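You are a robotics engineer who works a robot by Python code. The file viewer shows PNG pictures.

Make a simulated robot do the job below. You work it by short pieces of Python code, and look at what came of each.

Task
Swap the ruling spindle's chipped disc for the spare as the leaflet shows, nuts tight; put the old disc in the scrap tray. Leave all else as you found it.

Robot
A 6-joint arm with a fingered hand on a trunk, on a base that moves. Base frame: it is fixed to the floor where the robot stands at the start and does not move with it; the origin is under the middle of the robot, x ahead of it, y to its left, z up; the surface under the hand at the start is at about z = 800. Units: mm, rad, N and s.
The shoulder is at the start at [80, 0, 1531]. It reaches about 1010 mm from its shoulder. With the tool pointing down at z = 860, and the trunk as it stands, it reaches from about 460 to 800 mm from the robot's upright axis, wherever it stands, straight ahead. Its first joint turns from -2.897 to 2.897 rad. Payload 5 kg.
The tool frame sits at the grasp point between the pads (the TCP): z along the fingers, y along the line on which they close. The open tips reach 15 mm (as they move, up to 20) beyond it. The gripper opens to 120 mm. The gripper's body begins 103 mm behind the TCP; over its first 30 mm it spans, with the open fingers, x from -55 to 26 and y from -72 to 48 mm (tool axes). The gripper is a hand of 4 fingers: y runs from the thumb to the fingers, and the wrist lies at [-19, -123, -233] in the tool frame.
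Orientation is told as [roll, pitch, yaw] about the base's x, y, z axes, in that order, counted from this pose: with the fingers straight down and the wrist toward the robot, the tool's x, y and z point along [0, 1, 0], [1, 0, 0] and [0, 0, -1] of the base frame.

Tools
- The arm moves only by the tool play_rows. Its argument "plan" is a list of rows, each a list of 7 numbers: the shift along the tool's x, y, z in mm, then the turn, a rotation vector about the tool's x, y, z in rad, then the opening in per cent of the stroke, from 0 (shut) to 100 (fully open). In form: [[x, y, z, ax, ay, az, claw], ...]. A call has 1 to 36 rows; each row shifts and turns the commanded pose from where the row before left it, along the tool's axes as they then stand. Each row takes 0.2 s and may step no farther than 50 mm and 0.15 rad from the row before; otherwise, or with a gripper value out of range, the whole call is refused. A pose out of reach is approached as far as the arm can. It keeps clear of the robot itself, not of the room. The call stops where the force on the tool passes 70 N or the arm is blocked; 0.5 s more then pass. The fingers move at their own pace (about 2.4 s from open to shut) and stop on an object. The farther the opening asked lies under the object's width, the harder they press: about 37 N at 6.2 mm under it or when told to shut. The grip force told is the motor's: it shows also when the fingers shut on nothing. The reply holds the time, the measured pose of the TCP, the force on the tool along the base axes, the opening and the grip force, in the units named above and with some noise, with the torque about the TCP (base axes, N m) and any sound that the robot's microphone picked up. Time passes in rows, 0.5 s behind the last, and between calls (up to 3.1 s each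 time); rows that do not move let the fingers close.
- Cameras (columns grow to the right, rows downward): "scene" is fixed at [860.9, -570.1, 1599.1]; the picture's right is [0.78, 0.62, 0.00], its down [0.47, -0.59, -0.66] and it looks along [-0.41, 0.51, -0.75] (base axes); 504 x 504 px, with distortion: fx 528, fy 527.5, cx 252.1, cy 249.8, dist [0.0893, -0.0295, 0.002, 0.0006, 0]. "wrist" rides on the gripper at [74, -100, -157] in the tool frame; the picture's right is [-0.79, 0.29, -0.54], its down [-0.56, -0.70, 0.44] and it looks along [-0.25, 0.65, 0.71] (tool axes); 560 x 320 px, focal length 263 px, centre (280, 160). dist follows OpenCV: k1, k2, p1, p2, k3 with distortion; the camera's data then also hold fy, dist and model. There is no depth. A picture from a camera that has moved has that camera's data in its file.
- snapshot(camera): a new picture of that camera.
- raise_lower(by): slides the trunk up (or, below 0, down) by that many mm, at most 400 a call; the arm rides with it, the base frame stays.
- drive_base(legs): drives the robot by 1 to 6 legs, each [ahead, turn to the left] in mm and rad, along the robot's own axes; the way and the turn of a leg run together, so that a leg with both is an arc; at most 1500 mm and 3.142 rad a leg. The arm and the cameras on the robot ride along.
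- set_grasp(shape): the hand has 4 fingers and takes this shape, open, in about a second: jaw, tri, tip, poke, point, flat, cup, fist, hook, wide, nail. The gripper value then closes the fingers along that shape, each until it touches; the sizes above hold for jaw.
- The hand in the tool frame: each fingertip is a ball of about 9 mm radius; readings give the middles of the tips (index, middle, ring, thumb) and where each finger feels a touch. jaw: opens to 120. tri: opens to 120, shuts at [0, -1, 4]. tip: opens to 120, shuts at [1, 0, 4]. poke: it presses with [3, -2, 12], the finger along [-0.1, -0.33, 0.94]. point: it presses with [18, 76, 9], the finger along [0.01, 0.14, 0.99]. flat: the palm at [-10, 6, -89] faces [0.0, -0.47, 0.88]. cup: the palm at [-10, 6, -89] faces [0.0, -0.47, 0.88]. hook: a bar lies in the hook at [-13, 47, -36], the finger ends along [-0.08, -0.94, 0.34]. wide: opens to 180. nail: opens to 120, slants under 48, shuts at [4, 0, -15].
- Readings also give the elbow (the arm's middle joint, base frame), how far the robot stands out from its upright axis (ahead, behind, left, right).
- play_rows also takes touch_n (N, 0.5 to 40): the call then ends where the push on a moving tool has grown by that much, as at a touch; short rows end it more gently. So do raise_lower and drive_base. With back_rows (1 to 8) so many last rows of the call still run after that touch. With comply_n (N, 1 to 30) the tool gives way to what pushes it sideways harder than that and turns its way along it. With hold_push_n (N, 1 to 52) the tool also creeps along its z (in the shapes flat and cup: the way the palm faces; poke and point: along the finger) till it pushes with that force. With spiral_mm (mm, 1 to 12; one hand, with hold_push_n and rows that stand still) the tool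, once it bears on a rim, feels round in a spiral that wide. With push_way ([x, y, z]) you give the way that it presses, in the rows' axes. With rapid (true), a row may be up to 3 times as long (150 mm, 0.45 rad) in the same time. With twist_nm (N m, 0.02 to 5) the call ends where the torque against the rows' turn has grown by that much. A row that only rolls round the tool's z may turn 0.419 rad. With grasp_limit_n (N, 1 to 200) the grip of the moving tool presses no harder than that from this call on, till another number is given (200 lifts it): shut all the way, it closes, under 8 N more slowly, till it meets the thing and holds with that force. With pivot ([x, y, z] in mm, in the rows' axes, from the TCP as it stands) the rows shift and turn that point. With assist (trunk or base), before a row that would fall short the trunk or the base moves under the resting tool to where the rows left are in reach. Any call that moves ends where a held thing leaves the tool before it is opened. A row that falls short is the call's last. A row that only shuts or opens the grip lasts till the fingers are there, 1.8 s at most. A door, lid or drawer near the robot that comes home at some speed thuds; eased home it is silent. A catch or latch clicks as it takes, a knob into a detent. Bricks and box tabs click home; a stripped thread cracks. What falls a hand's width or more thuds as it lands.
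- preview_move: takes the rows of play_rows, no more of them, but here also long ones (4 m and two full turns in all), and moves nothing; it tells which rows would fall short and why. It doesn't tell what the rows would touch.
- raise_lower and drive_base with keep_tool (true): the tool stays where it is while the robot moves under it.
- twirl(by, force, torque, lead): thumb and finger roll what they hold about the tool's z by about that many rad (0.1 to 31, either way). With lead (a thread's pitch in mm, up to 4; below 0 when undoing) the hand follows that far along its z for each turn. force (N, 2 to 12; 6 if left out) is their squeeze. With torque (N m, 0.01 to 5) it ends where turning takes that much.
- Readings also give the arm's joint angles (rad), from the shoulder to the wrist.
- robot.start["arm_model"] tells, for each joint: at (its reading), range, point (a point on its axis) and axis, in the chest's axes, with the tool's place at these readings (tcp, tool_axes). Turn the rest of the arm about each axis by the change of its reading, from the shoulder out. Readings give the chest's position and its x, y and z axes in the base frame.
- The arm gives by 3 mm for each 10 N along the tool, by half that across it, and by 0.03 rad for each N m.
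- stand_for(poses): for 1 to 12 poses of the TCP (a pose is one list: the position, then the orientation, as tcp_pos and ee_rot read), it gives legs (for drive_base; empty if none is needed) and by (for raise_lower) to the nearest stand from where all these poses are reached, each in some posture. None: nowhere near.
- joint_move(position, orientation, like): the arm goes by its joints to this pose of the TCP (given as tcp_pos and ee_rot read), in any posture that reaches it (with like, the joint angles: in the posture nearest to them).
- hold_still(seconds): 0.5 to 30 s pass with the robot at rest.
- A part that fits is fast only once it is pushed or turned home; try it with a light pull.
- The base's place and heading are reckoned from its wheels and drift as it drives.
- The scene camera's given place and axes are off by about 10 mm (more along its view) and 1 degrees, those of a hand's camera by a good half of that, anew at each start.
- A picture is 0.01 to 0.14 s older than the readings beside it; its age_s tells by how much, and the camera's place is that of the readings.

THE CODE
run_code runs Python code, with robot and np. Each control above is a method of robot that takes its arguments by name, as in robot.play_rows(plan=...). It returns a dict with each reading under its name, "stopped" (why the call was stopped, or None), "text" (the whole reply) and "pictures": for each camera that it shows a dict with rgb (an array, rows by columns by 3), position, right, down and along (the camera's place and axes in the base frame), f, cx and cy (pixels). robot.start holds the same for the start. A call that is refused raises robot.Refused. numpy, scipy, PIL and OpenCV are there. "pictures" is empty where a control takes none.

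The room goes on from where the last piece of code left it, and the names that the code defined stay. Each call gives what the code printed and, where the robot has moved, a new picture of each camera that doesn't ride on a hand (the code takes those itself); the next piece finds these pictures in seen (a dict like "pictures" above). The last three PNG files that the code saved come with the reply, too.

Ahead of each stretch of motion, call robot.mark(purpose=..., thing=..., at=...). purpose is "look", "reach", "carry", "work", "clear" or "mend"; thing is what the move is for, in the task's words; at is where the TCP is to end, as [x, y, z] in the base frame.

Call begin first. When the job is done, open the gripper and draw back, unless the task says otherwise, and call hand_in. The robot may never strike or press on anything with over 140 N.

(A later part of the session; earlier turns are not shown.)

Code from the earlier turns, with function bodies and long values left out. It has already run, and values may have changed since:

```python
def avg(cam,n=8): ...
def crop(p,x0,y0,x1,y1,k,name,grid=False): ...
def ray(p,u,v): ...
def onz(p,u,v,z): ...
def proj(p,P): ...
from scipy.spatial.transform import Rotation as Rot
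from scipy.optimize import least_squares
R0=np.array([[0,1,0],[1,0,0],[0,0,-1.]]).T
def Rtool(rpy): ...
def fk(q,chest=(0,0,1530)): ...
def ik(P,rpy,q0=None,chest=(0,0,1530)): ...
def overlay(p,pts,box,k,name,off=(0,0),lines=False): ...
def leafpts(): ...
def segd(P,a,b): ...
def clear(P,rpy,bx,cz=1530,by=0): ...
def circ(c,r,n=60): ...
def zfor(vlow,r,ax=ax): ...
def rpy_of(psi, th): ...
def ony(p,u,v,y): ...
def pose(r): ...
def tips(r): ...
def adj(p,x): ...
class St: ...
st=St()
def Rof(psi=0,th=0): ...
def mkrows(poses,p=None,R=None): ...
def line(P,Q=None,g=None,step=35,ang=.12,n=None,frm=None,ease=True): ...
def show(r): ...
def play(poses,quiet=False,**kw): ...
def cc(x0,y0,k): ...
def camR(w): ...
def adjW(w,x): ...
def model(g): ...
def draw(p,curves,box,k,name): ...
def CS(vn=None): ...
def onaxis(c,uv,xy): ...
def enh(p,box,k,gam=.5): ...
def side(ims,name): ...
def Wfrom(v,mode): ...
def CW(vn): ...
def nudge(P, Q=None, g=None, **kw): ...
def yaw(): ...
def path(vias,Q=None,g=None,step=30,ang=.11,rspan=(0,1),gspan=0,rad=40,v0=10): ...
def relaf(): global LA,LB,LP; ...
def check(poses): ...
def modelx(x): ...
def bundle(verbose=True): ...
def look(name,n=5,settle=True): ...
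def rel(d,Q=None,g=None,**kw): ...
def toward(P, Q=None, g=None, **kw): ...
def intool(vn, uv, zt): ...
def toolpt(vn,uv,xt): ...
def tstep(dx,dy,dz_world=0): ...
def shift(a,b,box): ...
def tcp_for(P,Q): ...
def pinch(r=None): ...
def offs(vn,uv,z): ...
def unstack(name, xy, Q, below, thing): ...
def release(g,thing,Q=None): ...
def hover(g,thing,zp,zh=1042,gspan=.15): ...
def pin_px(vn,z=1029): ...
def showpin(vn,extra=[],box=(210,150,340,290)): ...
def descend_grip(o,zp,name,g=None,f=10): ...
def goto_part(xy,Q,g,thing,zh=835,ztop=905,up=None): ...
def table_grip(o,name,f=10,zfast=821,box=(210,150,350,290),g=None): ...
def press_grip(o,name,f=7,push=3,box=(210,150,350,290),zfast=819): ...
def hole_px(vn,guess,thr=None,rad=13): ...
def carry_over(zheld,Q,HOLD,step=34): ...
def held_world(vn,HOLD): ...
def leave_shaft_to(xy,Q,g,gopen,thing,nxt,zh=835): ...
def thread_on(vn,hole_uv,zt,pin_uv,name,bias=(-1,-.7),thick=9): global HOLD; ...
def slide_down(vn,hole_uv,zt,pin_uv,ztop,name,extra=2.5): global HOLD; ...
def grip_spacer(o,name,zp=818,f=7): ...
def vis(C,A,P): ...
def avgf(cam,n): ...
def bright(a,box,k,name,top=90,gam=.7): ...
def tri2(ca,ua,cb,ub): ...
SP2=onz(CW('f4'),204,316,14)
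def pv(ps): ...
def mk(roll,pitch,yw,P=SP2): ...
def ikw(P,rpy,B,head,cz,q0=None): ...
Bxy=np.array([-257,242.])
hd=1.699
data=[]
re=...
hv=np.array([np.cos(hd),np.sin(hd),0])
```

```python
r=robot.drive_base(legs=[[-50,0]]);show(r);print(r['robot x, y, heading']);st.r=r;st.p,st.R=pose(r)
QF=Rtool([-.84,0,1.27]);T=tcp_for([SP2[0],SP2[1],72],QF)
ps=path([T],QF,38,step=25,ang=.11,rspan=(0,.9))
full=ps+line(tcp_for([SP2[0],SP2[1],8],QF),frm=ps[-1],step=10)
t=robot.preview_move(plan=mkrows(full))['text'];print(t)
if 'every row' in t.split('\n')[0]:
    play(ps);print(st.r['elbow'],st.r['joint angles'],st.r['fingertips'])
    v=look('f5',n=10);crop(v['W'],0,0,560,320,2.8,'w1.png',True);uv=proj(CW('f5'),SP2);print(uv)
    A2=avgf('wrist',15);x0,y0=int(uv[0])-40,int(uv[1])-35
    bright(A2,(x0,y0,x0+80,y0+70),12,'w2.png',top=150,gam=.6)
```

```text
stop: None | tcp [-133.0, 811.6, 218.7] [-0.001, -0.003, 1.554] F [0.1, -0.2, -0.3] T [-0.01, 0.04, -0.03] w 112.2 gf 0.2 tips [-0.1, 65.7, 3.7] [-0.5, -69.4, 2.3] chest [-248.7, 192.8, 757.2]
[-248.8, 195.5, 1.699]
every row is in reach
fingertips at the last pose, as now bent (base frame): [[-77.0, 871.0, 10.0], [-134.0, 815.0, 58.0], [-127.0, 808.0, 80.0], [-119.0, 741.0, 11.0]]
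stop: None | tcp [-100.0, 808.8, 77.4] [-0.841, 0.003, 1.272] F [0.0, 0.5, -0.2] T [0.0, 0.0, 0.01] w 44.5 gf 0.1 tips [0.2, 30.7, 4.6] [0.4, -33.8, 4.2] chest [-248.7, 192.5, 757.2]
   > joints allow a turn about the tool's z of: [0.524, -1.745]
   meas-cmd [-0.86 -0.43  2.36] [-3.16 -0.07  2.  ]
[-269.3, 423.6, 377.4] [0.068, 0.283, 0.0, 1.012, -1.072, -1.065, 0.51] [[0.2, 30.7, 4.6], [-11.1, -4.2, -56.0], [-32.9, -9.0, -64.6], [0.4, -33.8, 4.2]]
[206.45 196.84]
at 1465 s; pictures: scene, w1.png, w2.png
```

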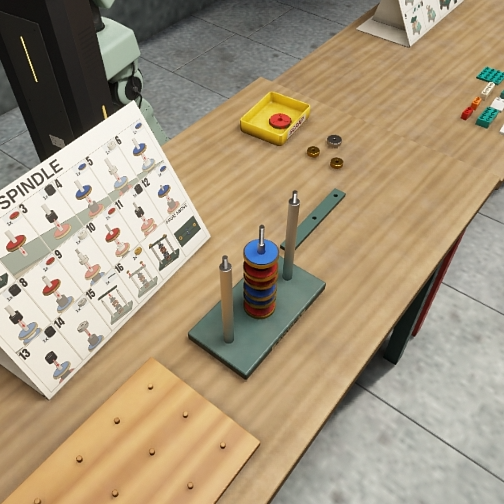

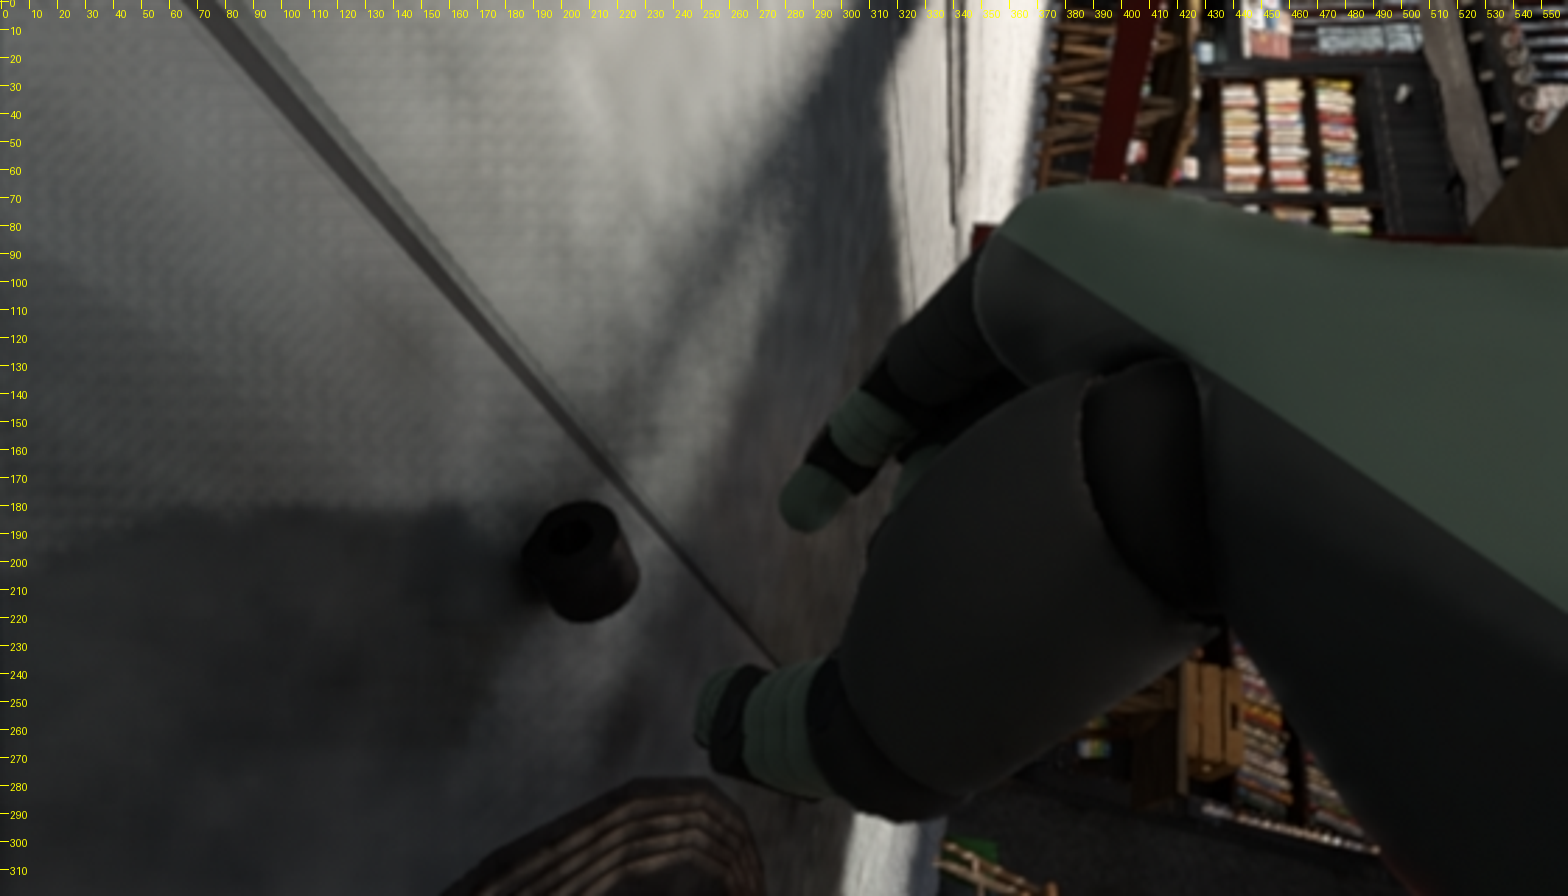

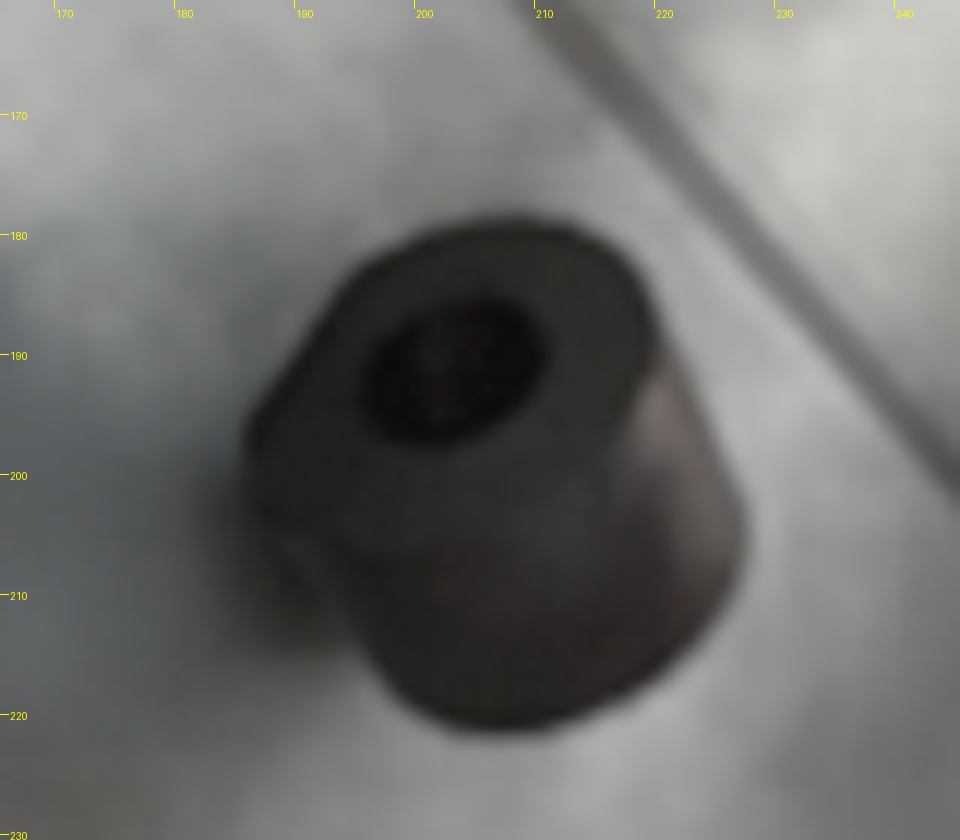

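```python
k12=cc(x0,y0,12);cf5=CW('f5')
def cyl(c,a,r,n=120):
    a=np.array(a,float);a/=np.linalg.norm(a);u=np.cross(a,[0.1,.2,1] if abs(a[2])<.9 else [1,0,0]);u/=np.linalg.norm(u);w=np.cross(a,u)
    t=np.linspace(0,2*np.pi,n,endpoint=False);return c+r*(np.outer(np.cos(t),u)+np.outer(np.sin(t),w))
def dist2(cam,curve,pts):
    uv=proj(cam,curve);out=[]
    for p in pts:
        d=uv-p;i=np.argmin((d**2).sum(1));t=uv[(i+1)%len(uv)]-uv[i-1];t/=np.linalg.norm(t);out.append(d[i][0]*t[1]-d[i][1]*t[0])
    return out
bore=[k12(*p) for p in [(362,395),(548,350),(490,298),(430,446),(400,328),(510,420)]]
near=[k12(*p) for p in [(520,215),(590,230),(640,275),(660,330),(400,245),(243,450)]]
far=[k12(*p) for p in [(748,535),(735,595),(680,662),(600,712),(510,738),(440,730),(385,685)]]
def res_(x,R=14):
    c=x[:3];a=np.array([np.cos(x[3]),np.sin(x[3]),0]);L=x[4]
    return np.r_[dist2(cf5,cyl(c-a*L/2,a,6),bore),dist2(cf5,cyl(c-a*L/2,a,R),near),dist2(cf5,cyl(c+a*L/2,a,R),far),(L-20)*.3]
for R_ in (13.5,14):
    s=least_squares(res_,[*SP2,-.3,20],args=(R_,));print(R_,s.x,np.abs(s.fun).max())
xs=s.x;c=xs[:3];a=np.array([np.cos(xs[3]),np.sin(xs[3]),0])
camb=dict(cf5,rgb=(np.clip(A2/150,0,1)**.6*255).astype(np.uint8))
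draw(camb,[cyl(c-a*xs[4]/2,a,6,30),cyl(c-a*xs[4]/2,a,14,50),cyl(c+a*xs[4]/2,a,14,50)],(x0,y0,x0+80,y0+70),12,'w1.png')
print('pinch',pinch(),'offset',c-pinch())
# range check from two views: the corner seen in f4
print(onz(CW('f4'),206,302,25),c-a*10,c+a*10)
```

```text
13.5 [-95.62 806.41  15.44  -0.31  21.15] 0.40542137612866747
14 [-90.08 807.79  11.97  -0.31  21.61] 0.5537115868141296
pinch [-97.58 808.02  74.16] offset [  7.49  -0.23 -62.19]
[-104.54  820.64   25.  ] [-99.62 810.8   11.97] [-80.55 804.78  11.97]
at 1465 s; pictures: w1.png
```

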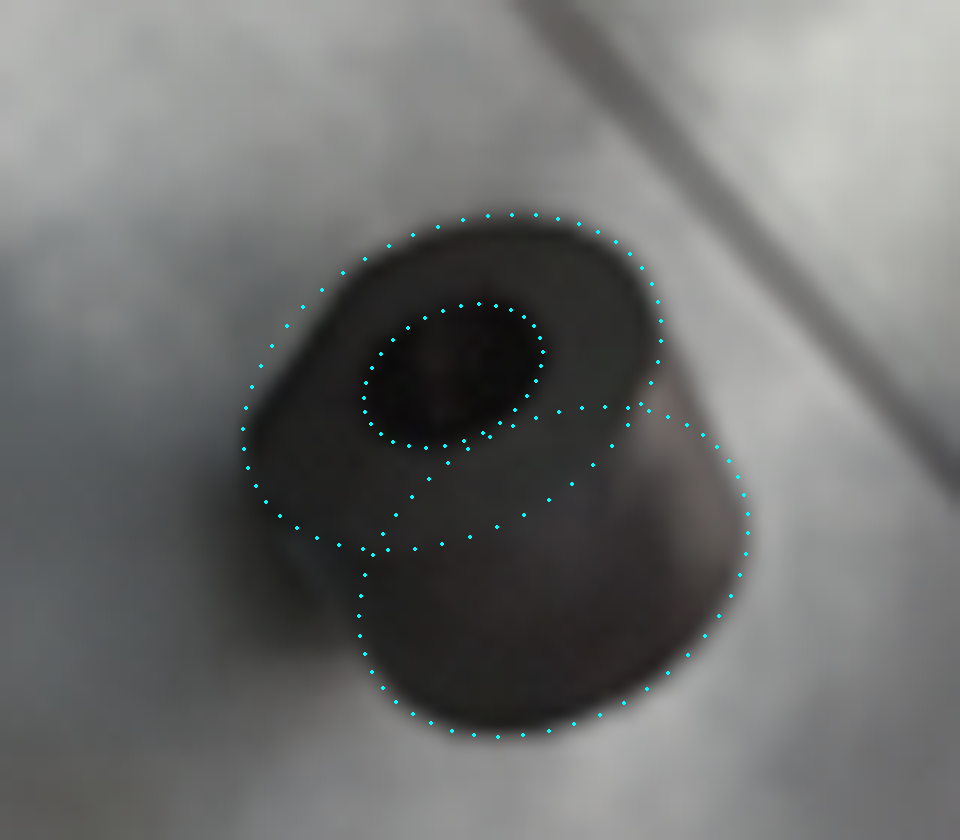

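```python
d=np.array([-93,807.1,14.5])-pinch();print(d)
p0=st.p.copy()
play(path([p0+[d[0],d[1],-25],p0+d+[0,0,12]],None,38,step=10,rad=10,v0=5),quiet=True)
play(line(p0+d,step=2),touch_n=2)
v=look('f6',n=15,settle=False);print(pinch(),st.r['fingertips'])
A3=avgf('wrist',15);bright(A3,(225,150,335,280),8,'w1.png',top=130,gam=.6)
```

```text
[  4.58  -0.92 -59.66]
stop: None | tcp [-95.3, 807.7, 16.3] [-0.839, 0.003, 1.275] F [0.4, 0.0, -0.3] T [-0.03, -0.01, -0.02] w 44.5 gf 0.2 tips [0.2, 30.7, 4.6] [0.4, -33.8, 4.2] chest [-248.7, 192.6, 757.2]
   > joints allow a turn about the tool's z of: [0.0, -1.396]
   meas-cmd [-0.74 -0.61  0.91] [-2.57  1.84  5.  ]
[-92.78 806.92  13.26] [[0.2, 30.7, 4.6], [-11.1, -4.2, -56.0], [-32.9, -9.0, -64.6], [0.4, -33.8, 4.2]]
at 1468 s; pictures: scene, w1.png
```

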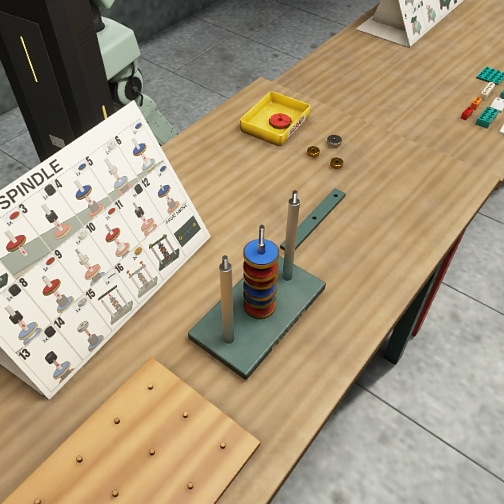

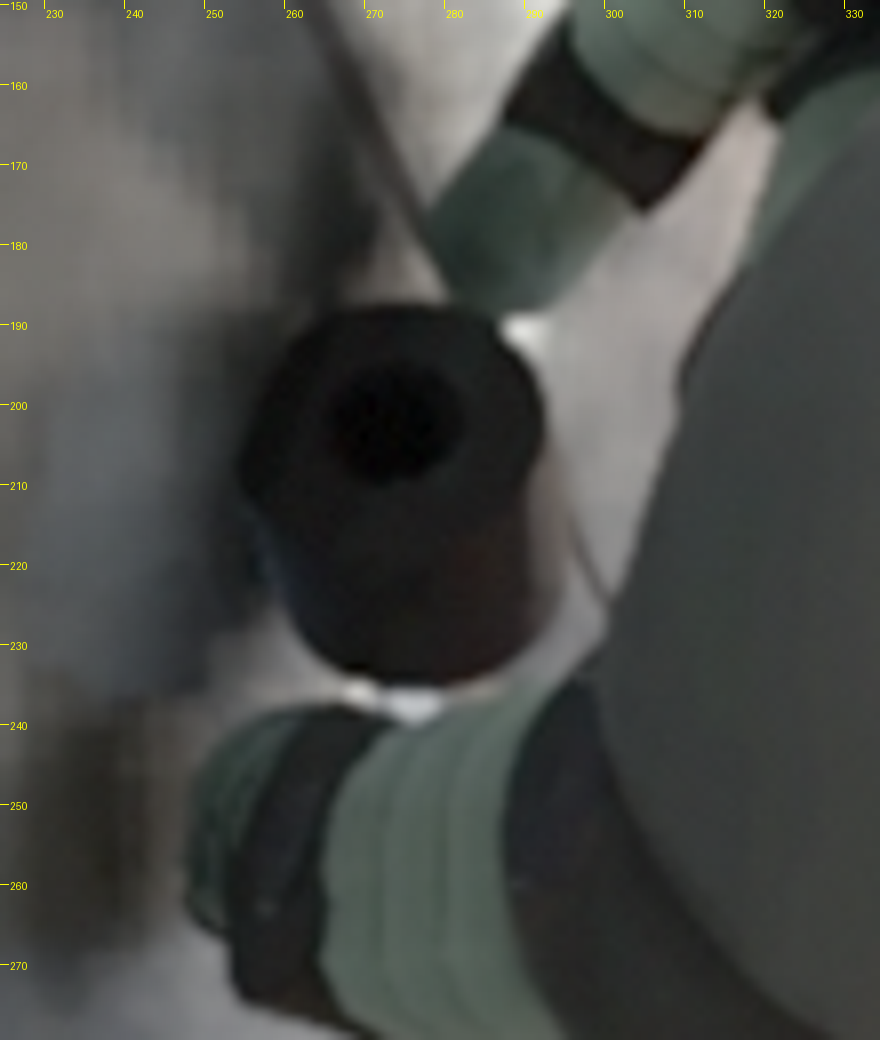

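```python
k8=cc(225,150,8);cf6=CW('f6')
bore6=[k8(*p) for p in [(328,425),(465,415),(400,363),(392,482)]]
near6=[k8(*p) for p in [(400,301),(330,314),(490,330),(545,410),(237,465)]]
far6=[k8(*p) for p in [(420,688),(330,662),(295,620),(500,668),(555,610)]]
def res2(x,use5=True):
    c=x[:3];a=np.array([np.cos(x[3]),np.sin(x[3]),0]);L=x[4];R=x[5]
    o=[dist2(cf6,cyl(c-a*L/2,a,6),bore6),dist2(cf6,cyl(c-a*L/2,a,R),near6),dist2(cf6,cyl(c+a*L/2,a,R),far6),[(L-21)*.3]]
    if use5:o+=[dist2(cf5,cyl(c-a*L/2,a,6),bore),dist2(cf5,cyl(c-a*L/2,a,R),near),dist2(cf5,cyl(c+a*L/2,a,R),far)]
    else:o+=[[(R-RR)*50]]
    return np.concatenate(o)
s=least_squares(res2,[-93,807,14,-.31,21,13.5]);print(s.x,np.abs(s.fun).max())
p_,R_=pose(st.r);print('centre in tool',R_.T@(s.x[:3]-p_),'offset',s.x[:3]-pinch())
for RR in (13,13.5,14):
    s1=least_squares(res2,s.x,args=(False,));print(s1.x,np.abs(s1.fun).max(),R_.T@(s1.x[:3]-p_),s1.x[:3]-pinch())
xs=s.x;c=xs[:3];a=np.array([np.cos(xs[3]),np.sin(xs[3]),0])
camb=dict(cf6,rgb=(np.clip(A3/130,0,1)**.6*255).astype(np.uint8))
ft=[p_+R_@np.array(t) for t in (st.r['fingertips'][0],st.r['fingertips'][3])]
draw(camb,[cyl(c-a*xs[4]/2,a,6,30),cyl(c-a*xs[4]/2,a,xs[5],50),cyl(c+a*xs[4]/2,a,xs[5],50)]+[cyl(f_,f_-cf6['position'],9,30) for f_ in ft],(225,150,335,280),8,'w1.png')
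```

```text
[-88.8  807.74  11.25  -0.3   22.06  13.94] 1.4158590423232362
centre in tool [-0.39  1.95  7.99] offset [ 3.98  0.82 -2.  ]
[-99.59 804.63  14.61  -0.29  21.2   13.  ] 0.8754280530612972 [ 3.41 -4.18 -1.25] [-6.81 -2.29  1.35]
[-94.2  806.04  12.93  -0.29  21.6   13.5 ] 0.959759069086701 [ 1.48 -1.26  3.39] [-1.43 -0.88 -0.32]
[-88.77 807.46  11.24  -0.29  22.01  14.  ] 1.0345388210138267 [-0.47  1.69  8.08] [ 4.01  0.53 -2.01]
at 1468 s; pictures: w1.png
```

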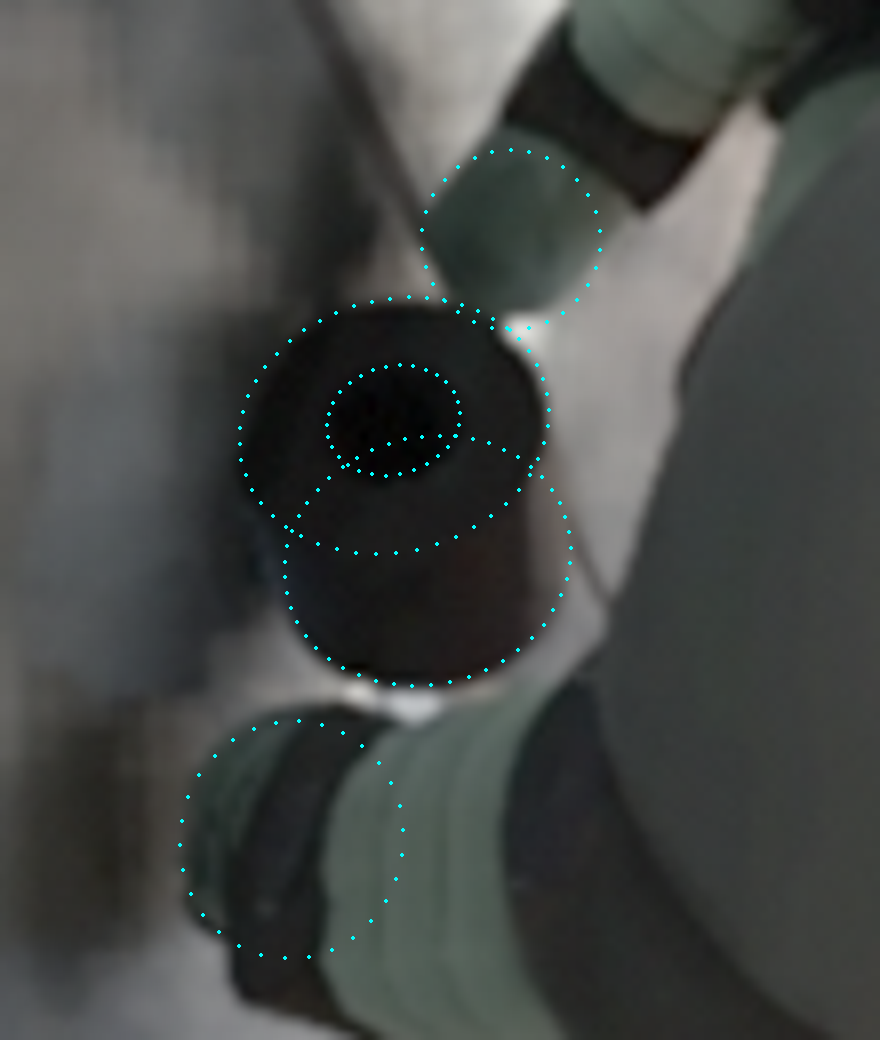

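```python
play(rel([2,-.3,-1.6],n=1),quiet=True)
r=play([(st.p,st.R,0)]*2,grasp_limit_n=8);print(r['fingertips'])
v=look('f7',n=10,settle=False);A4=avgf('wrist',10);bright(A4,(225,150,335,280),8,'w1.png',top=130,gam=.6)
if 20<r['gripper_width']<30:
    r=play(rel([0,0,15],step=4));print(r['fingertips'])
    v=look('f8',n=10,settle=False);A5=avgf('wrist',10);bright(A5,(225,150,335,280),8,'w2.png',top=130,gam=.6)
```

```text
stop: None | tcp [-94.6, 807.1, 14.5] [-0.839, 0.003, 1.275] F [0.3, 1.3, 0.6] T [0.03, -0.02, 0.01] w 21.4 gf 7.8 tips [1.6, 18.2, 4.7] [-0.4, -23.2, 2.5] chest [-248.7, 192.5, 757.2]
   > mean force: [0.1, 0.22, 0.31]
   > touch: [[0.1, 13.5, 5.1], -, -, [0.0, -15.3, 2.1]]
   > joints allow a turn about the tool's z of: [0.0, -1.396]
   meas-cmd [-2.04 -0.91  0.71] [-2.57  1.84  5.  ]
[[1.6, 18.2, 4.7], [-10.3, -4.2, -65.2], [-32.7, -8.0, -73.6], [-0.4, -23.2, 2.5]]
stop: None | tcp [-94.5, 807.5, 28.9] [-0.839, 0.003, 1.275] F [0.9, 0.1, -0.7] T [0.0, 0.02, 0.01] w 20.3 gf 7.7 tips [1.6, 18.2, 4.7] [-0.7, -23.0, 3.8] chest [-248.7, 192.5, 757.2]
   > touch: [[-0.7, 11.7, 3.2], -, -, [-1.9, -15.2, 2.0]]
   > joints allow a turn about the tool's z of: [0.175, -1.396]
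   meas-cmd [-1.94 -0.51  0.11] [-2.57  1.84  5.  ]
[[1.6, 18.2, 4.7], [-11.1, -2.9, -69.2], [-32.5, -5.3, -78.2], [-0.7, -23.0, 3.8]]
at 1471 s; pictures: scene, w1.png, w2.png
```

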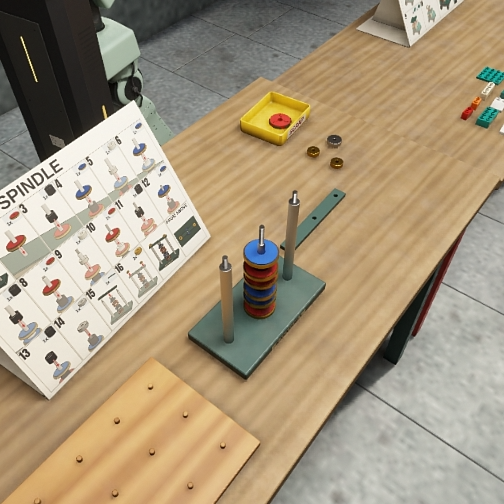

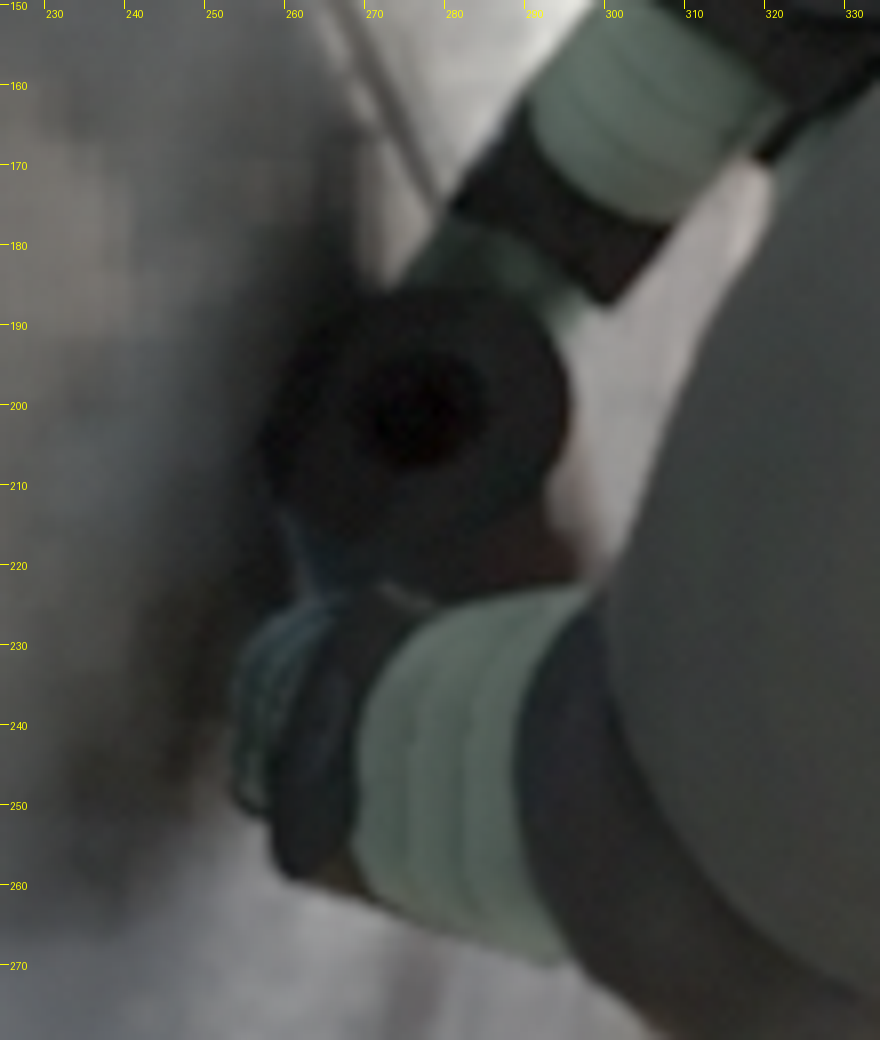

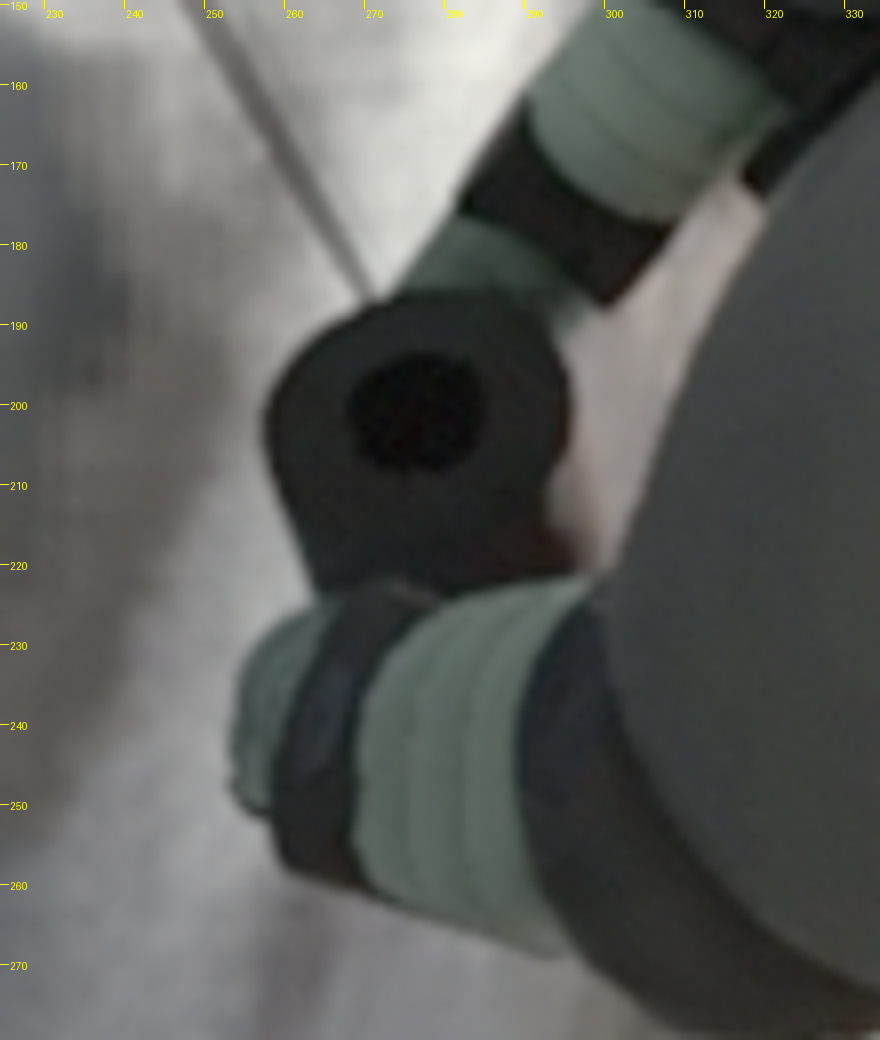

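```python
robot.mark(purpose='mend',thing='black spacer',at=[550.,-132.,990.])
ok=True
for by in (400,396):
    r=robot.raise_lower(by=by);show(r)
    if r['stopped'] or r['gripper_width']<18: ok=False;break
if ok:
    r=robot.drive_base(legs=[[-195,0]]);show(r);print(r['robot x, y, heading'],r['joint angles'])
st.r=r;st.p,st.R=pose(r)
v=look('f9',n=6,settle=False);crop(v['W'],0,0,560,320,2.6,'w1.png',True)
```

```text
stop: None | tcp [-92.4, 808.1, 428.9] [-0.839, 0.003, 1.275] F [-0.1, -0.4, -0.5] T [0.01, 0.02, 0.01] w 20.3 gf 8.5 tips [1.6, 18.2, 4.7] [-0.7, -23.0, 3.8] chest [-249.6, 193.4, 1156.0]
   > touch: [[0.2, 11.8, 3.3], -, -, [-1.8, -14.8, 1.7]]
stop: None | tcp [-93.9, 806.2, 824.2] [-0.839, 0.003, 1.275] F [0.0, -1.1, 0.0] T [-0.04, 0.03, 0.01] w 22.0 gf 7.7 tips [1.6, 18.2, 4.7] [0.2, -21.8, 3.7] chest [-250.7, 191.7, 1552.6]
   > touch: [[0.7, 12.2, 2.7], -, -, [-1.9, -15.6, 1.9]]
stop: None | tcp [-71.3, 617.6, 826.8] [-0.838, 0.002, 1.276] F [1.0, -0.1, -0.8] T [0.04, -0.01, 0.02] w 22.0 gf 7.6 tips [1.6, 18.2, 4.7] [0.2, -21.8, 3.7] chest [-223.5, 2.4, 1552.4]
   > touch: [[-0.7, 12.4, 2.3], -, -, [-2.2, -14.5, 2.0]]
[-224.0, 4.3, 1.703] [0.08, 0.363, 0.0, 0.735, -1.182, -0.967, 0.712]
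at 1484 s; pictures: scene, w1.png
```

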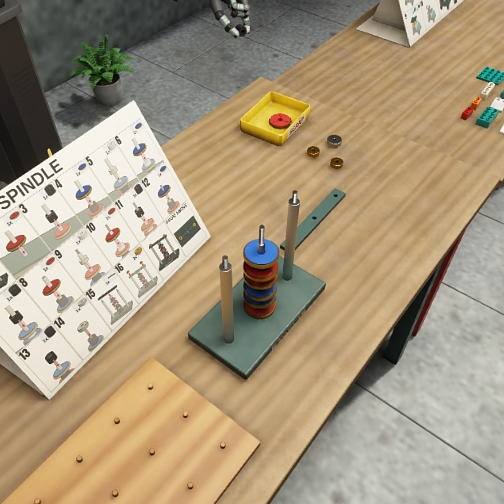

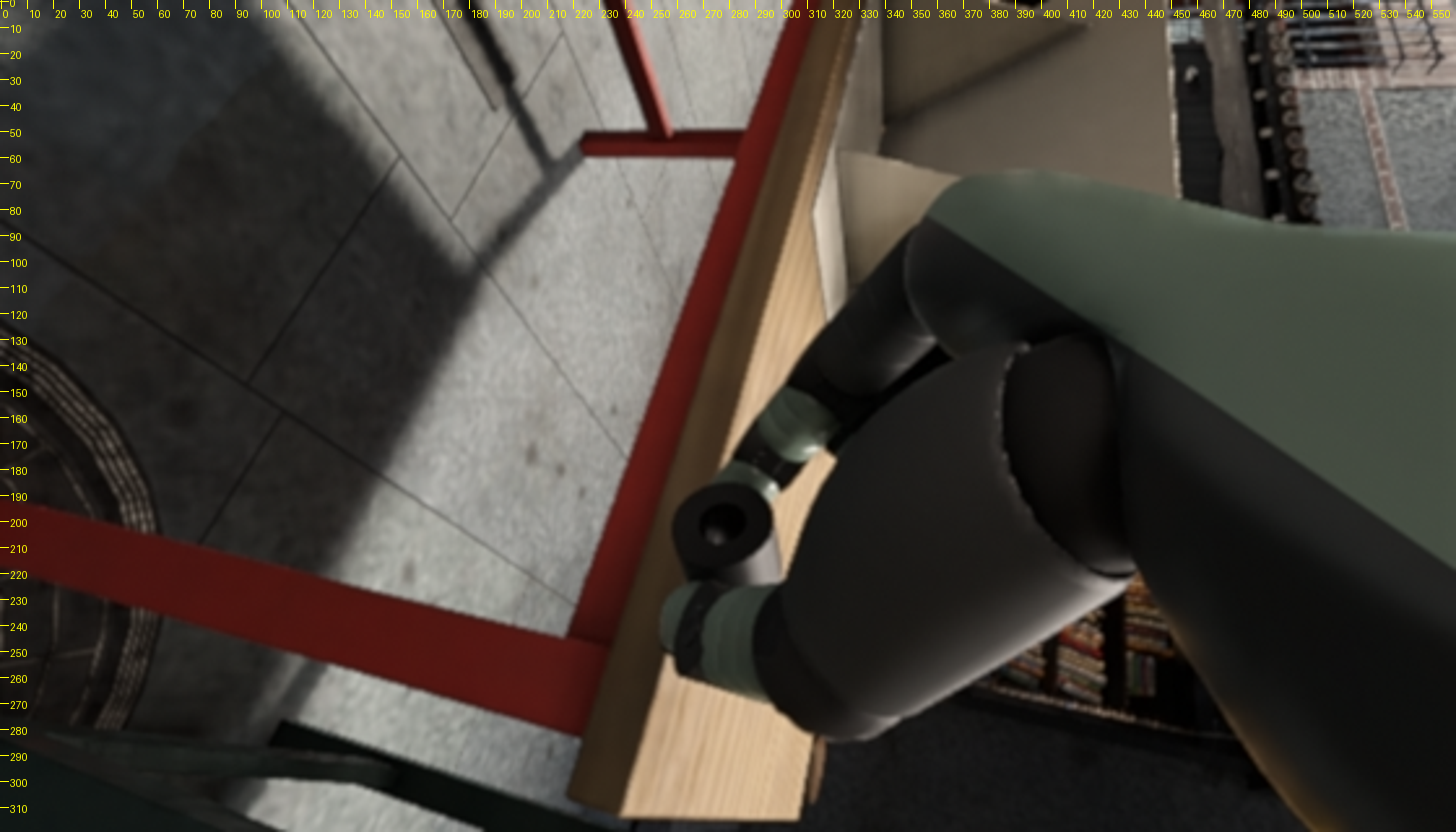

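```python
for P_ in ([485,-100,1110],[485,-140,1110],[550,-132,985]): print(clear(P_,[.73,0,-1.57],-226,1553))
hd=st.r['robot x, y, heading'][2];Bxy=np.array(st.r['chest position'][:2]);Rz=Rot.from_euler('z',hd).as_matrix()
T=np.r_[Bxy,0]+Rz@np.array([485+226,-90,1112.]);Q=Rtool([.73,0,-1.57+hd]);print(T)
ps=path([[st.p[0]-10,st.p[1]+15,1000],T],Q,0,step=24,ang=.09,rad=100,v0=6,rspan=(.1,1))
t=robot.preview_move(plan=mkrows(ps))['text'];print(len(ps),t)
q=np.array(st.r['joint angles'])
for P_,Q_,_ in ps[::3]+ps[-1:]:
    q,e,pts=ikw(P_,Rot.from_matrix(Q_@R0.T).as_euler('xyz'),Bxy,hd,1552.4,q);print(q,e,(Rz@pts[2]+np.r_[Bxy,0]).round())
```

```text
(0, [173, 164, 214], array([-0.05,  0.24, -0.  ,  1.75, -0.7 , -1.35,  1.8 ]))
(0, [165, 153, 210], array([ 0.04,  0.24, -0.  ,  1.75, -0.65, -1.3 ,  1.73]))
(0, [120, 97, 187], array([ 0.02,  0.38, -0.  ,  1.18, -0.79, -0.99,  2.06]))
[-228.01  719.06 1112.  ]
24 every row is in reach
fingertips at the last pose, as now bent (base frame): [[-211.0, 727.0, 1108.0], [-224.0, 666.0, 1155.0], [-223.0, 644.0, 1147.0], [-250.0, 720.0, 1108.0]]
[ 0.08  0.34 -0.    0.8  -1.15 -0.99  0.66] 0.0 [-261.  547. 1007.]
[ 0.09  0.26 -0.    1.12 -1.01 -1.08  0.54] 0.0 [-255.  548. 1064.]
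[ 0.11  0.21 -0.    1.36 -0.87 -1.15  0.59] 0.0 [-242.  543. 1122.]
[ 0.13  0.19  0.    1.54 -0.77 -1.23  0.7 ] 0.0 [-237.  536. 1173.]
[ 0.11  0.19 -0.    1.65 -0.71 -1.3   0.87] 0.0 [-244.  532. 1213.]
[ 0.08  0.2   0.    1.72 -0.68 -1.34  1.1 ] 0.0 [-260.  531. 1240.]
[ 0.02  0.21  0.    1.75 -0.67 -1.36  1.37] 0.0 [-283.  531. 1257.]
[-0.04  0.23 -0.    1.76 -0.69 -1.37  1.65] 0.0 [-311.  532. 1268.]
[-0.07  0.25  0.    1.75 -0.71 -1.37  1.81] 0.0 [-328.  534. 1273.]
at 1484 s; pictures: scene
```

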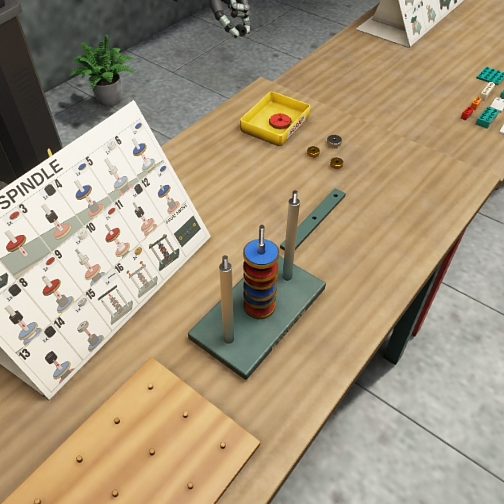

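```python
r=play(ps)
if not r['stopped'] and r['gripper_width']>18:
    r=robot.drive_base(legs=[[0,-1.75]]);show(r);print(r['robot x, y, heading'],r['joint angles'],r['chest axes'])
    st.r=r;st.p,st.R=pose(r)
v=look('g1',n=8,settle=False);crop(v['W'],0,0,560,320,2.6,'w1.png',True);crop(v['S'],130,110,330,360,5,'s1.png',True)
```

```text
stop: None | tcp [-227.4, 720.7, 1110.9] [0.724, 0.004, 0.13] F [-0.2, -0.4, -0.1] T [0.01, 0.03, 0.01] w 21.2 gf 8.2 tips [1.6, 18.2, 4.7] [-0.3, -23.7, 3.3] chest [-223.9, 4.1, 1552.6]
   > touch: [[-0.6, 11.9, 3.1], -, -, [-1.4, -14.9, 2.1]]
   > joints allow a turn about the tool's z of: [1.571, -1.222]
   meas-cmd [ 0.61  1.64 -1.1 ] [-6.47  3.18 -2.99]
stop: None | tcp [481.2, -126.3, 1111.2] [0.732, 0.002, -1.623] F [-0.5, 0.0, 0.8] T [-0.03, 0.01, -0.02] w 22.5 gf 7.3 tips [1.6, 18.2, 4.7] [-0.2, -22.6, 2.2] chest [-223.6, 3.8, 1552.6]
   > touch: [[0.4, 11.7, 2.9], -, -, [-0.8, -15.4, 2.3]]
[-226.4, 4.0, -0.054] [-0.066, 0.246, 0.0, 1.749, -0.707, -1.365, 1.808] [[0.9986, -0.0524, -0.0001], [0.0524, 0.9986, 0.0001], [0.0001, -0.0001, 1.0]]
at 1494 s; pictures: scene, w1.png, s1.png
```

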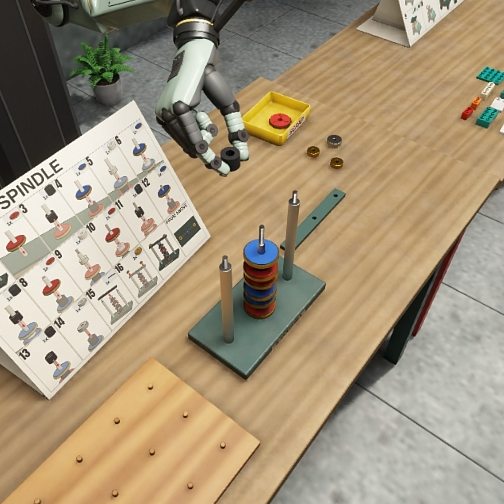

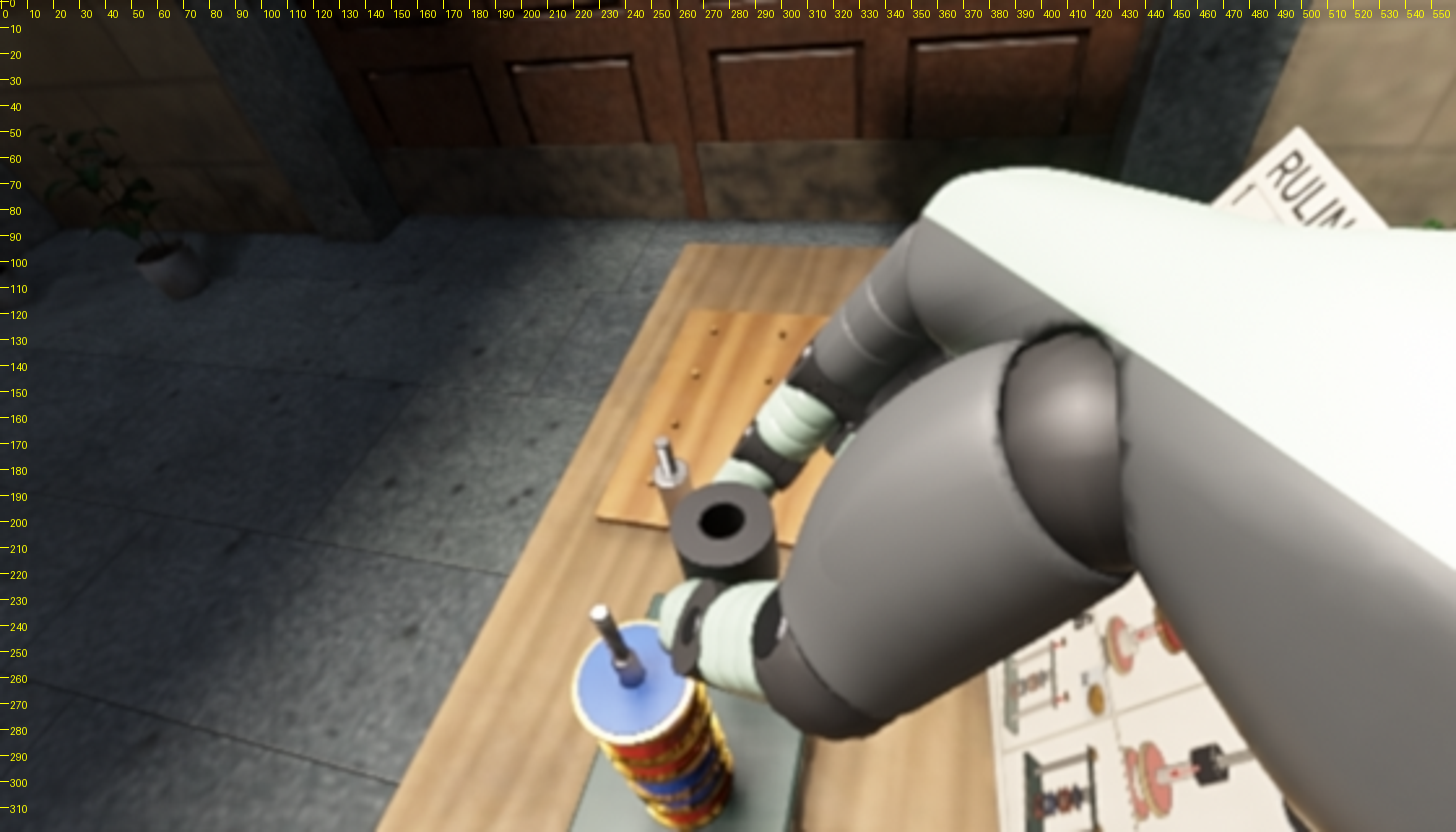

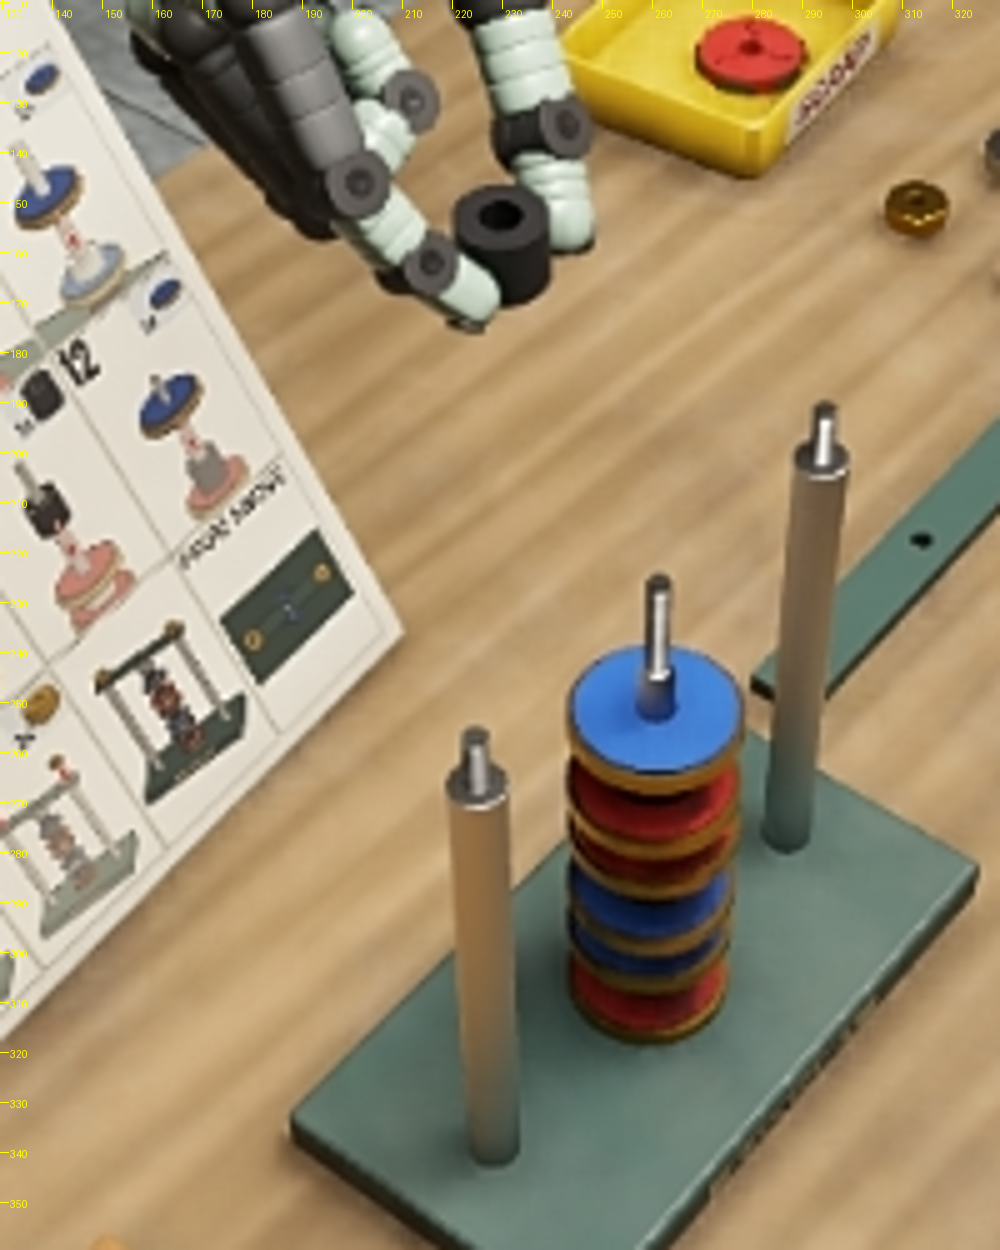

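```python
v=look('g1',n=12,settle=False)
crop(v['W'],210,160,310,290,9,'w1.png',True);crop(v['S'],205,135,255,185,18,'s1.png',True)
cw=CW('g1');print(onz(cw,230.3,234.5,1029),onz(cw,254.3,169,1038),onz(cw,242,259,973))
```

```text
[ 550.07 -139.72 1029.  ] [ 549.45 -224.38 1038.  ] [ 550.62 -138.42  973.  ]
at 1494 s; pictures: w1.png, s1.png
```

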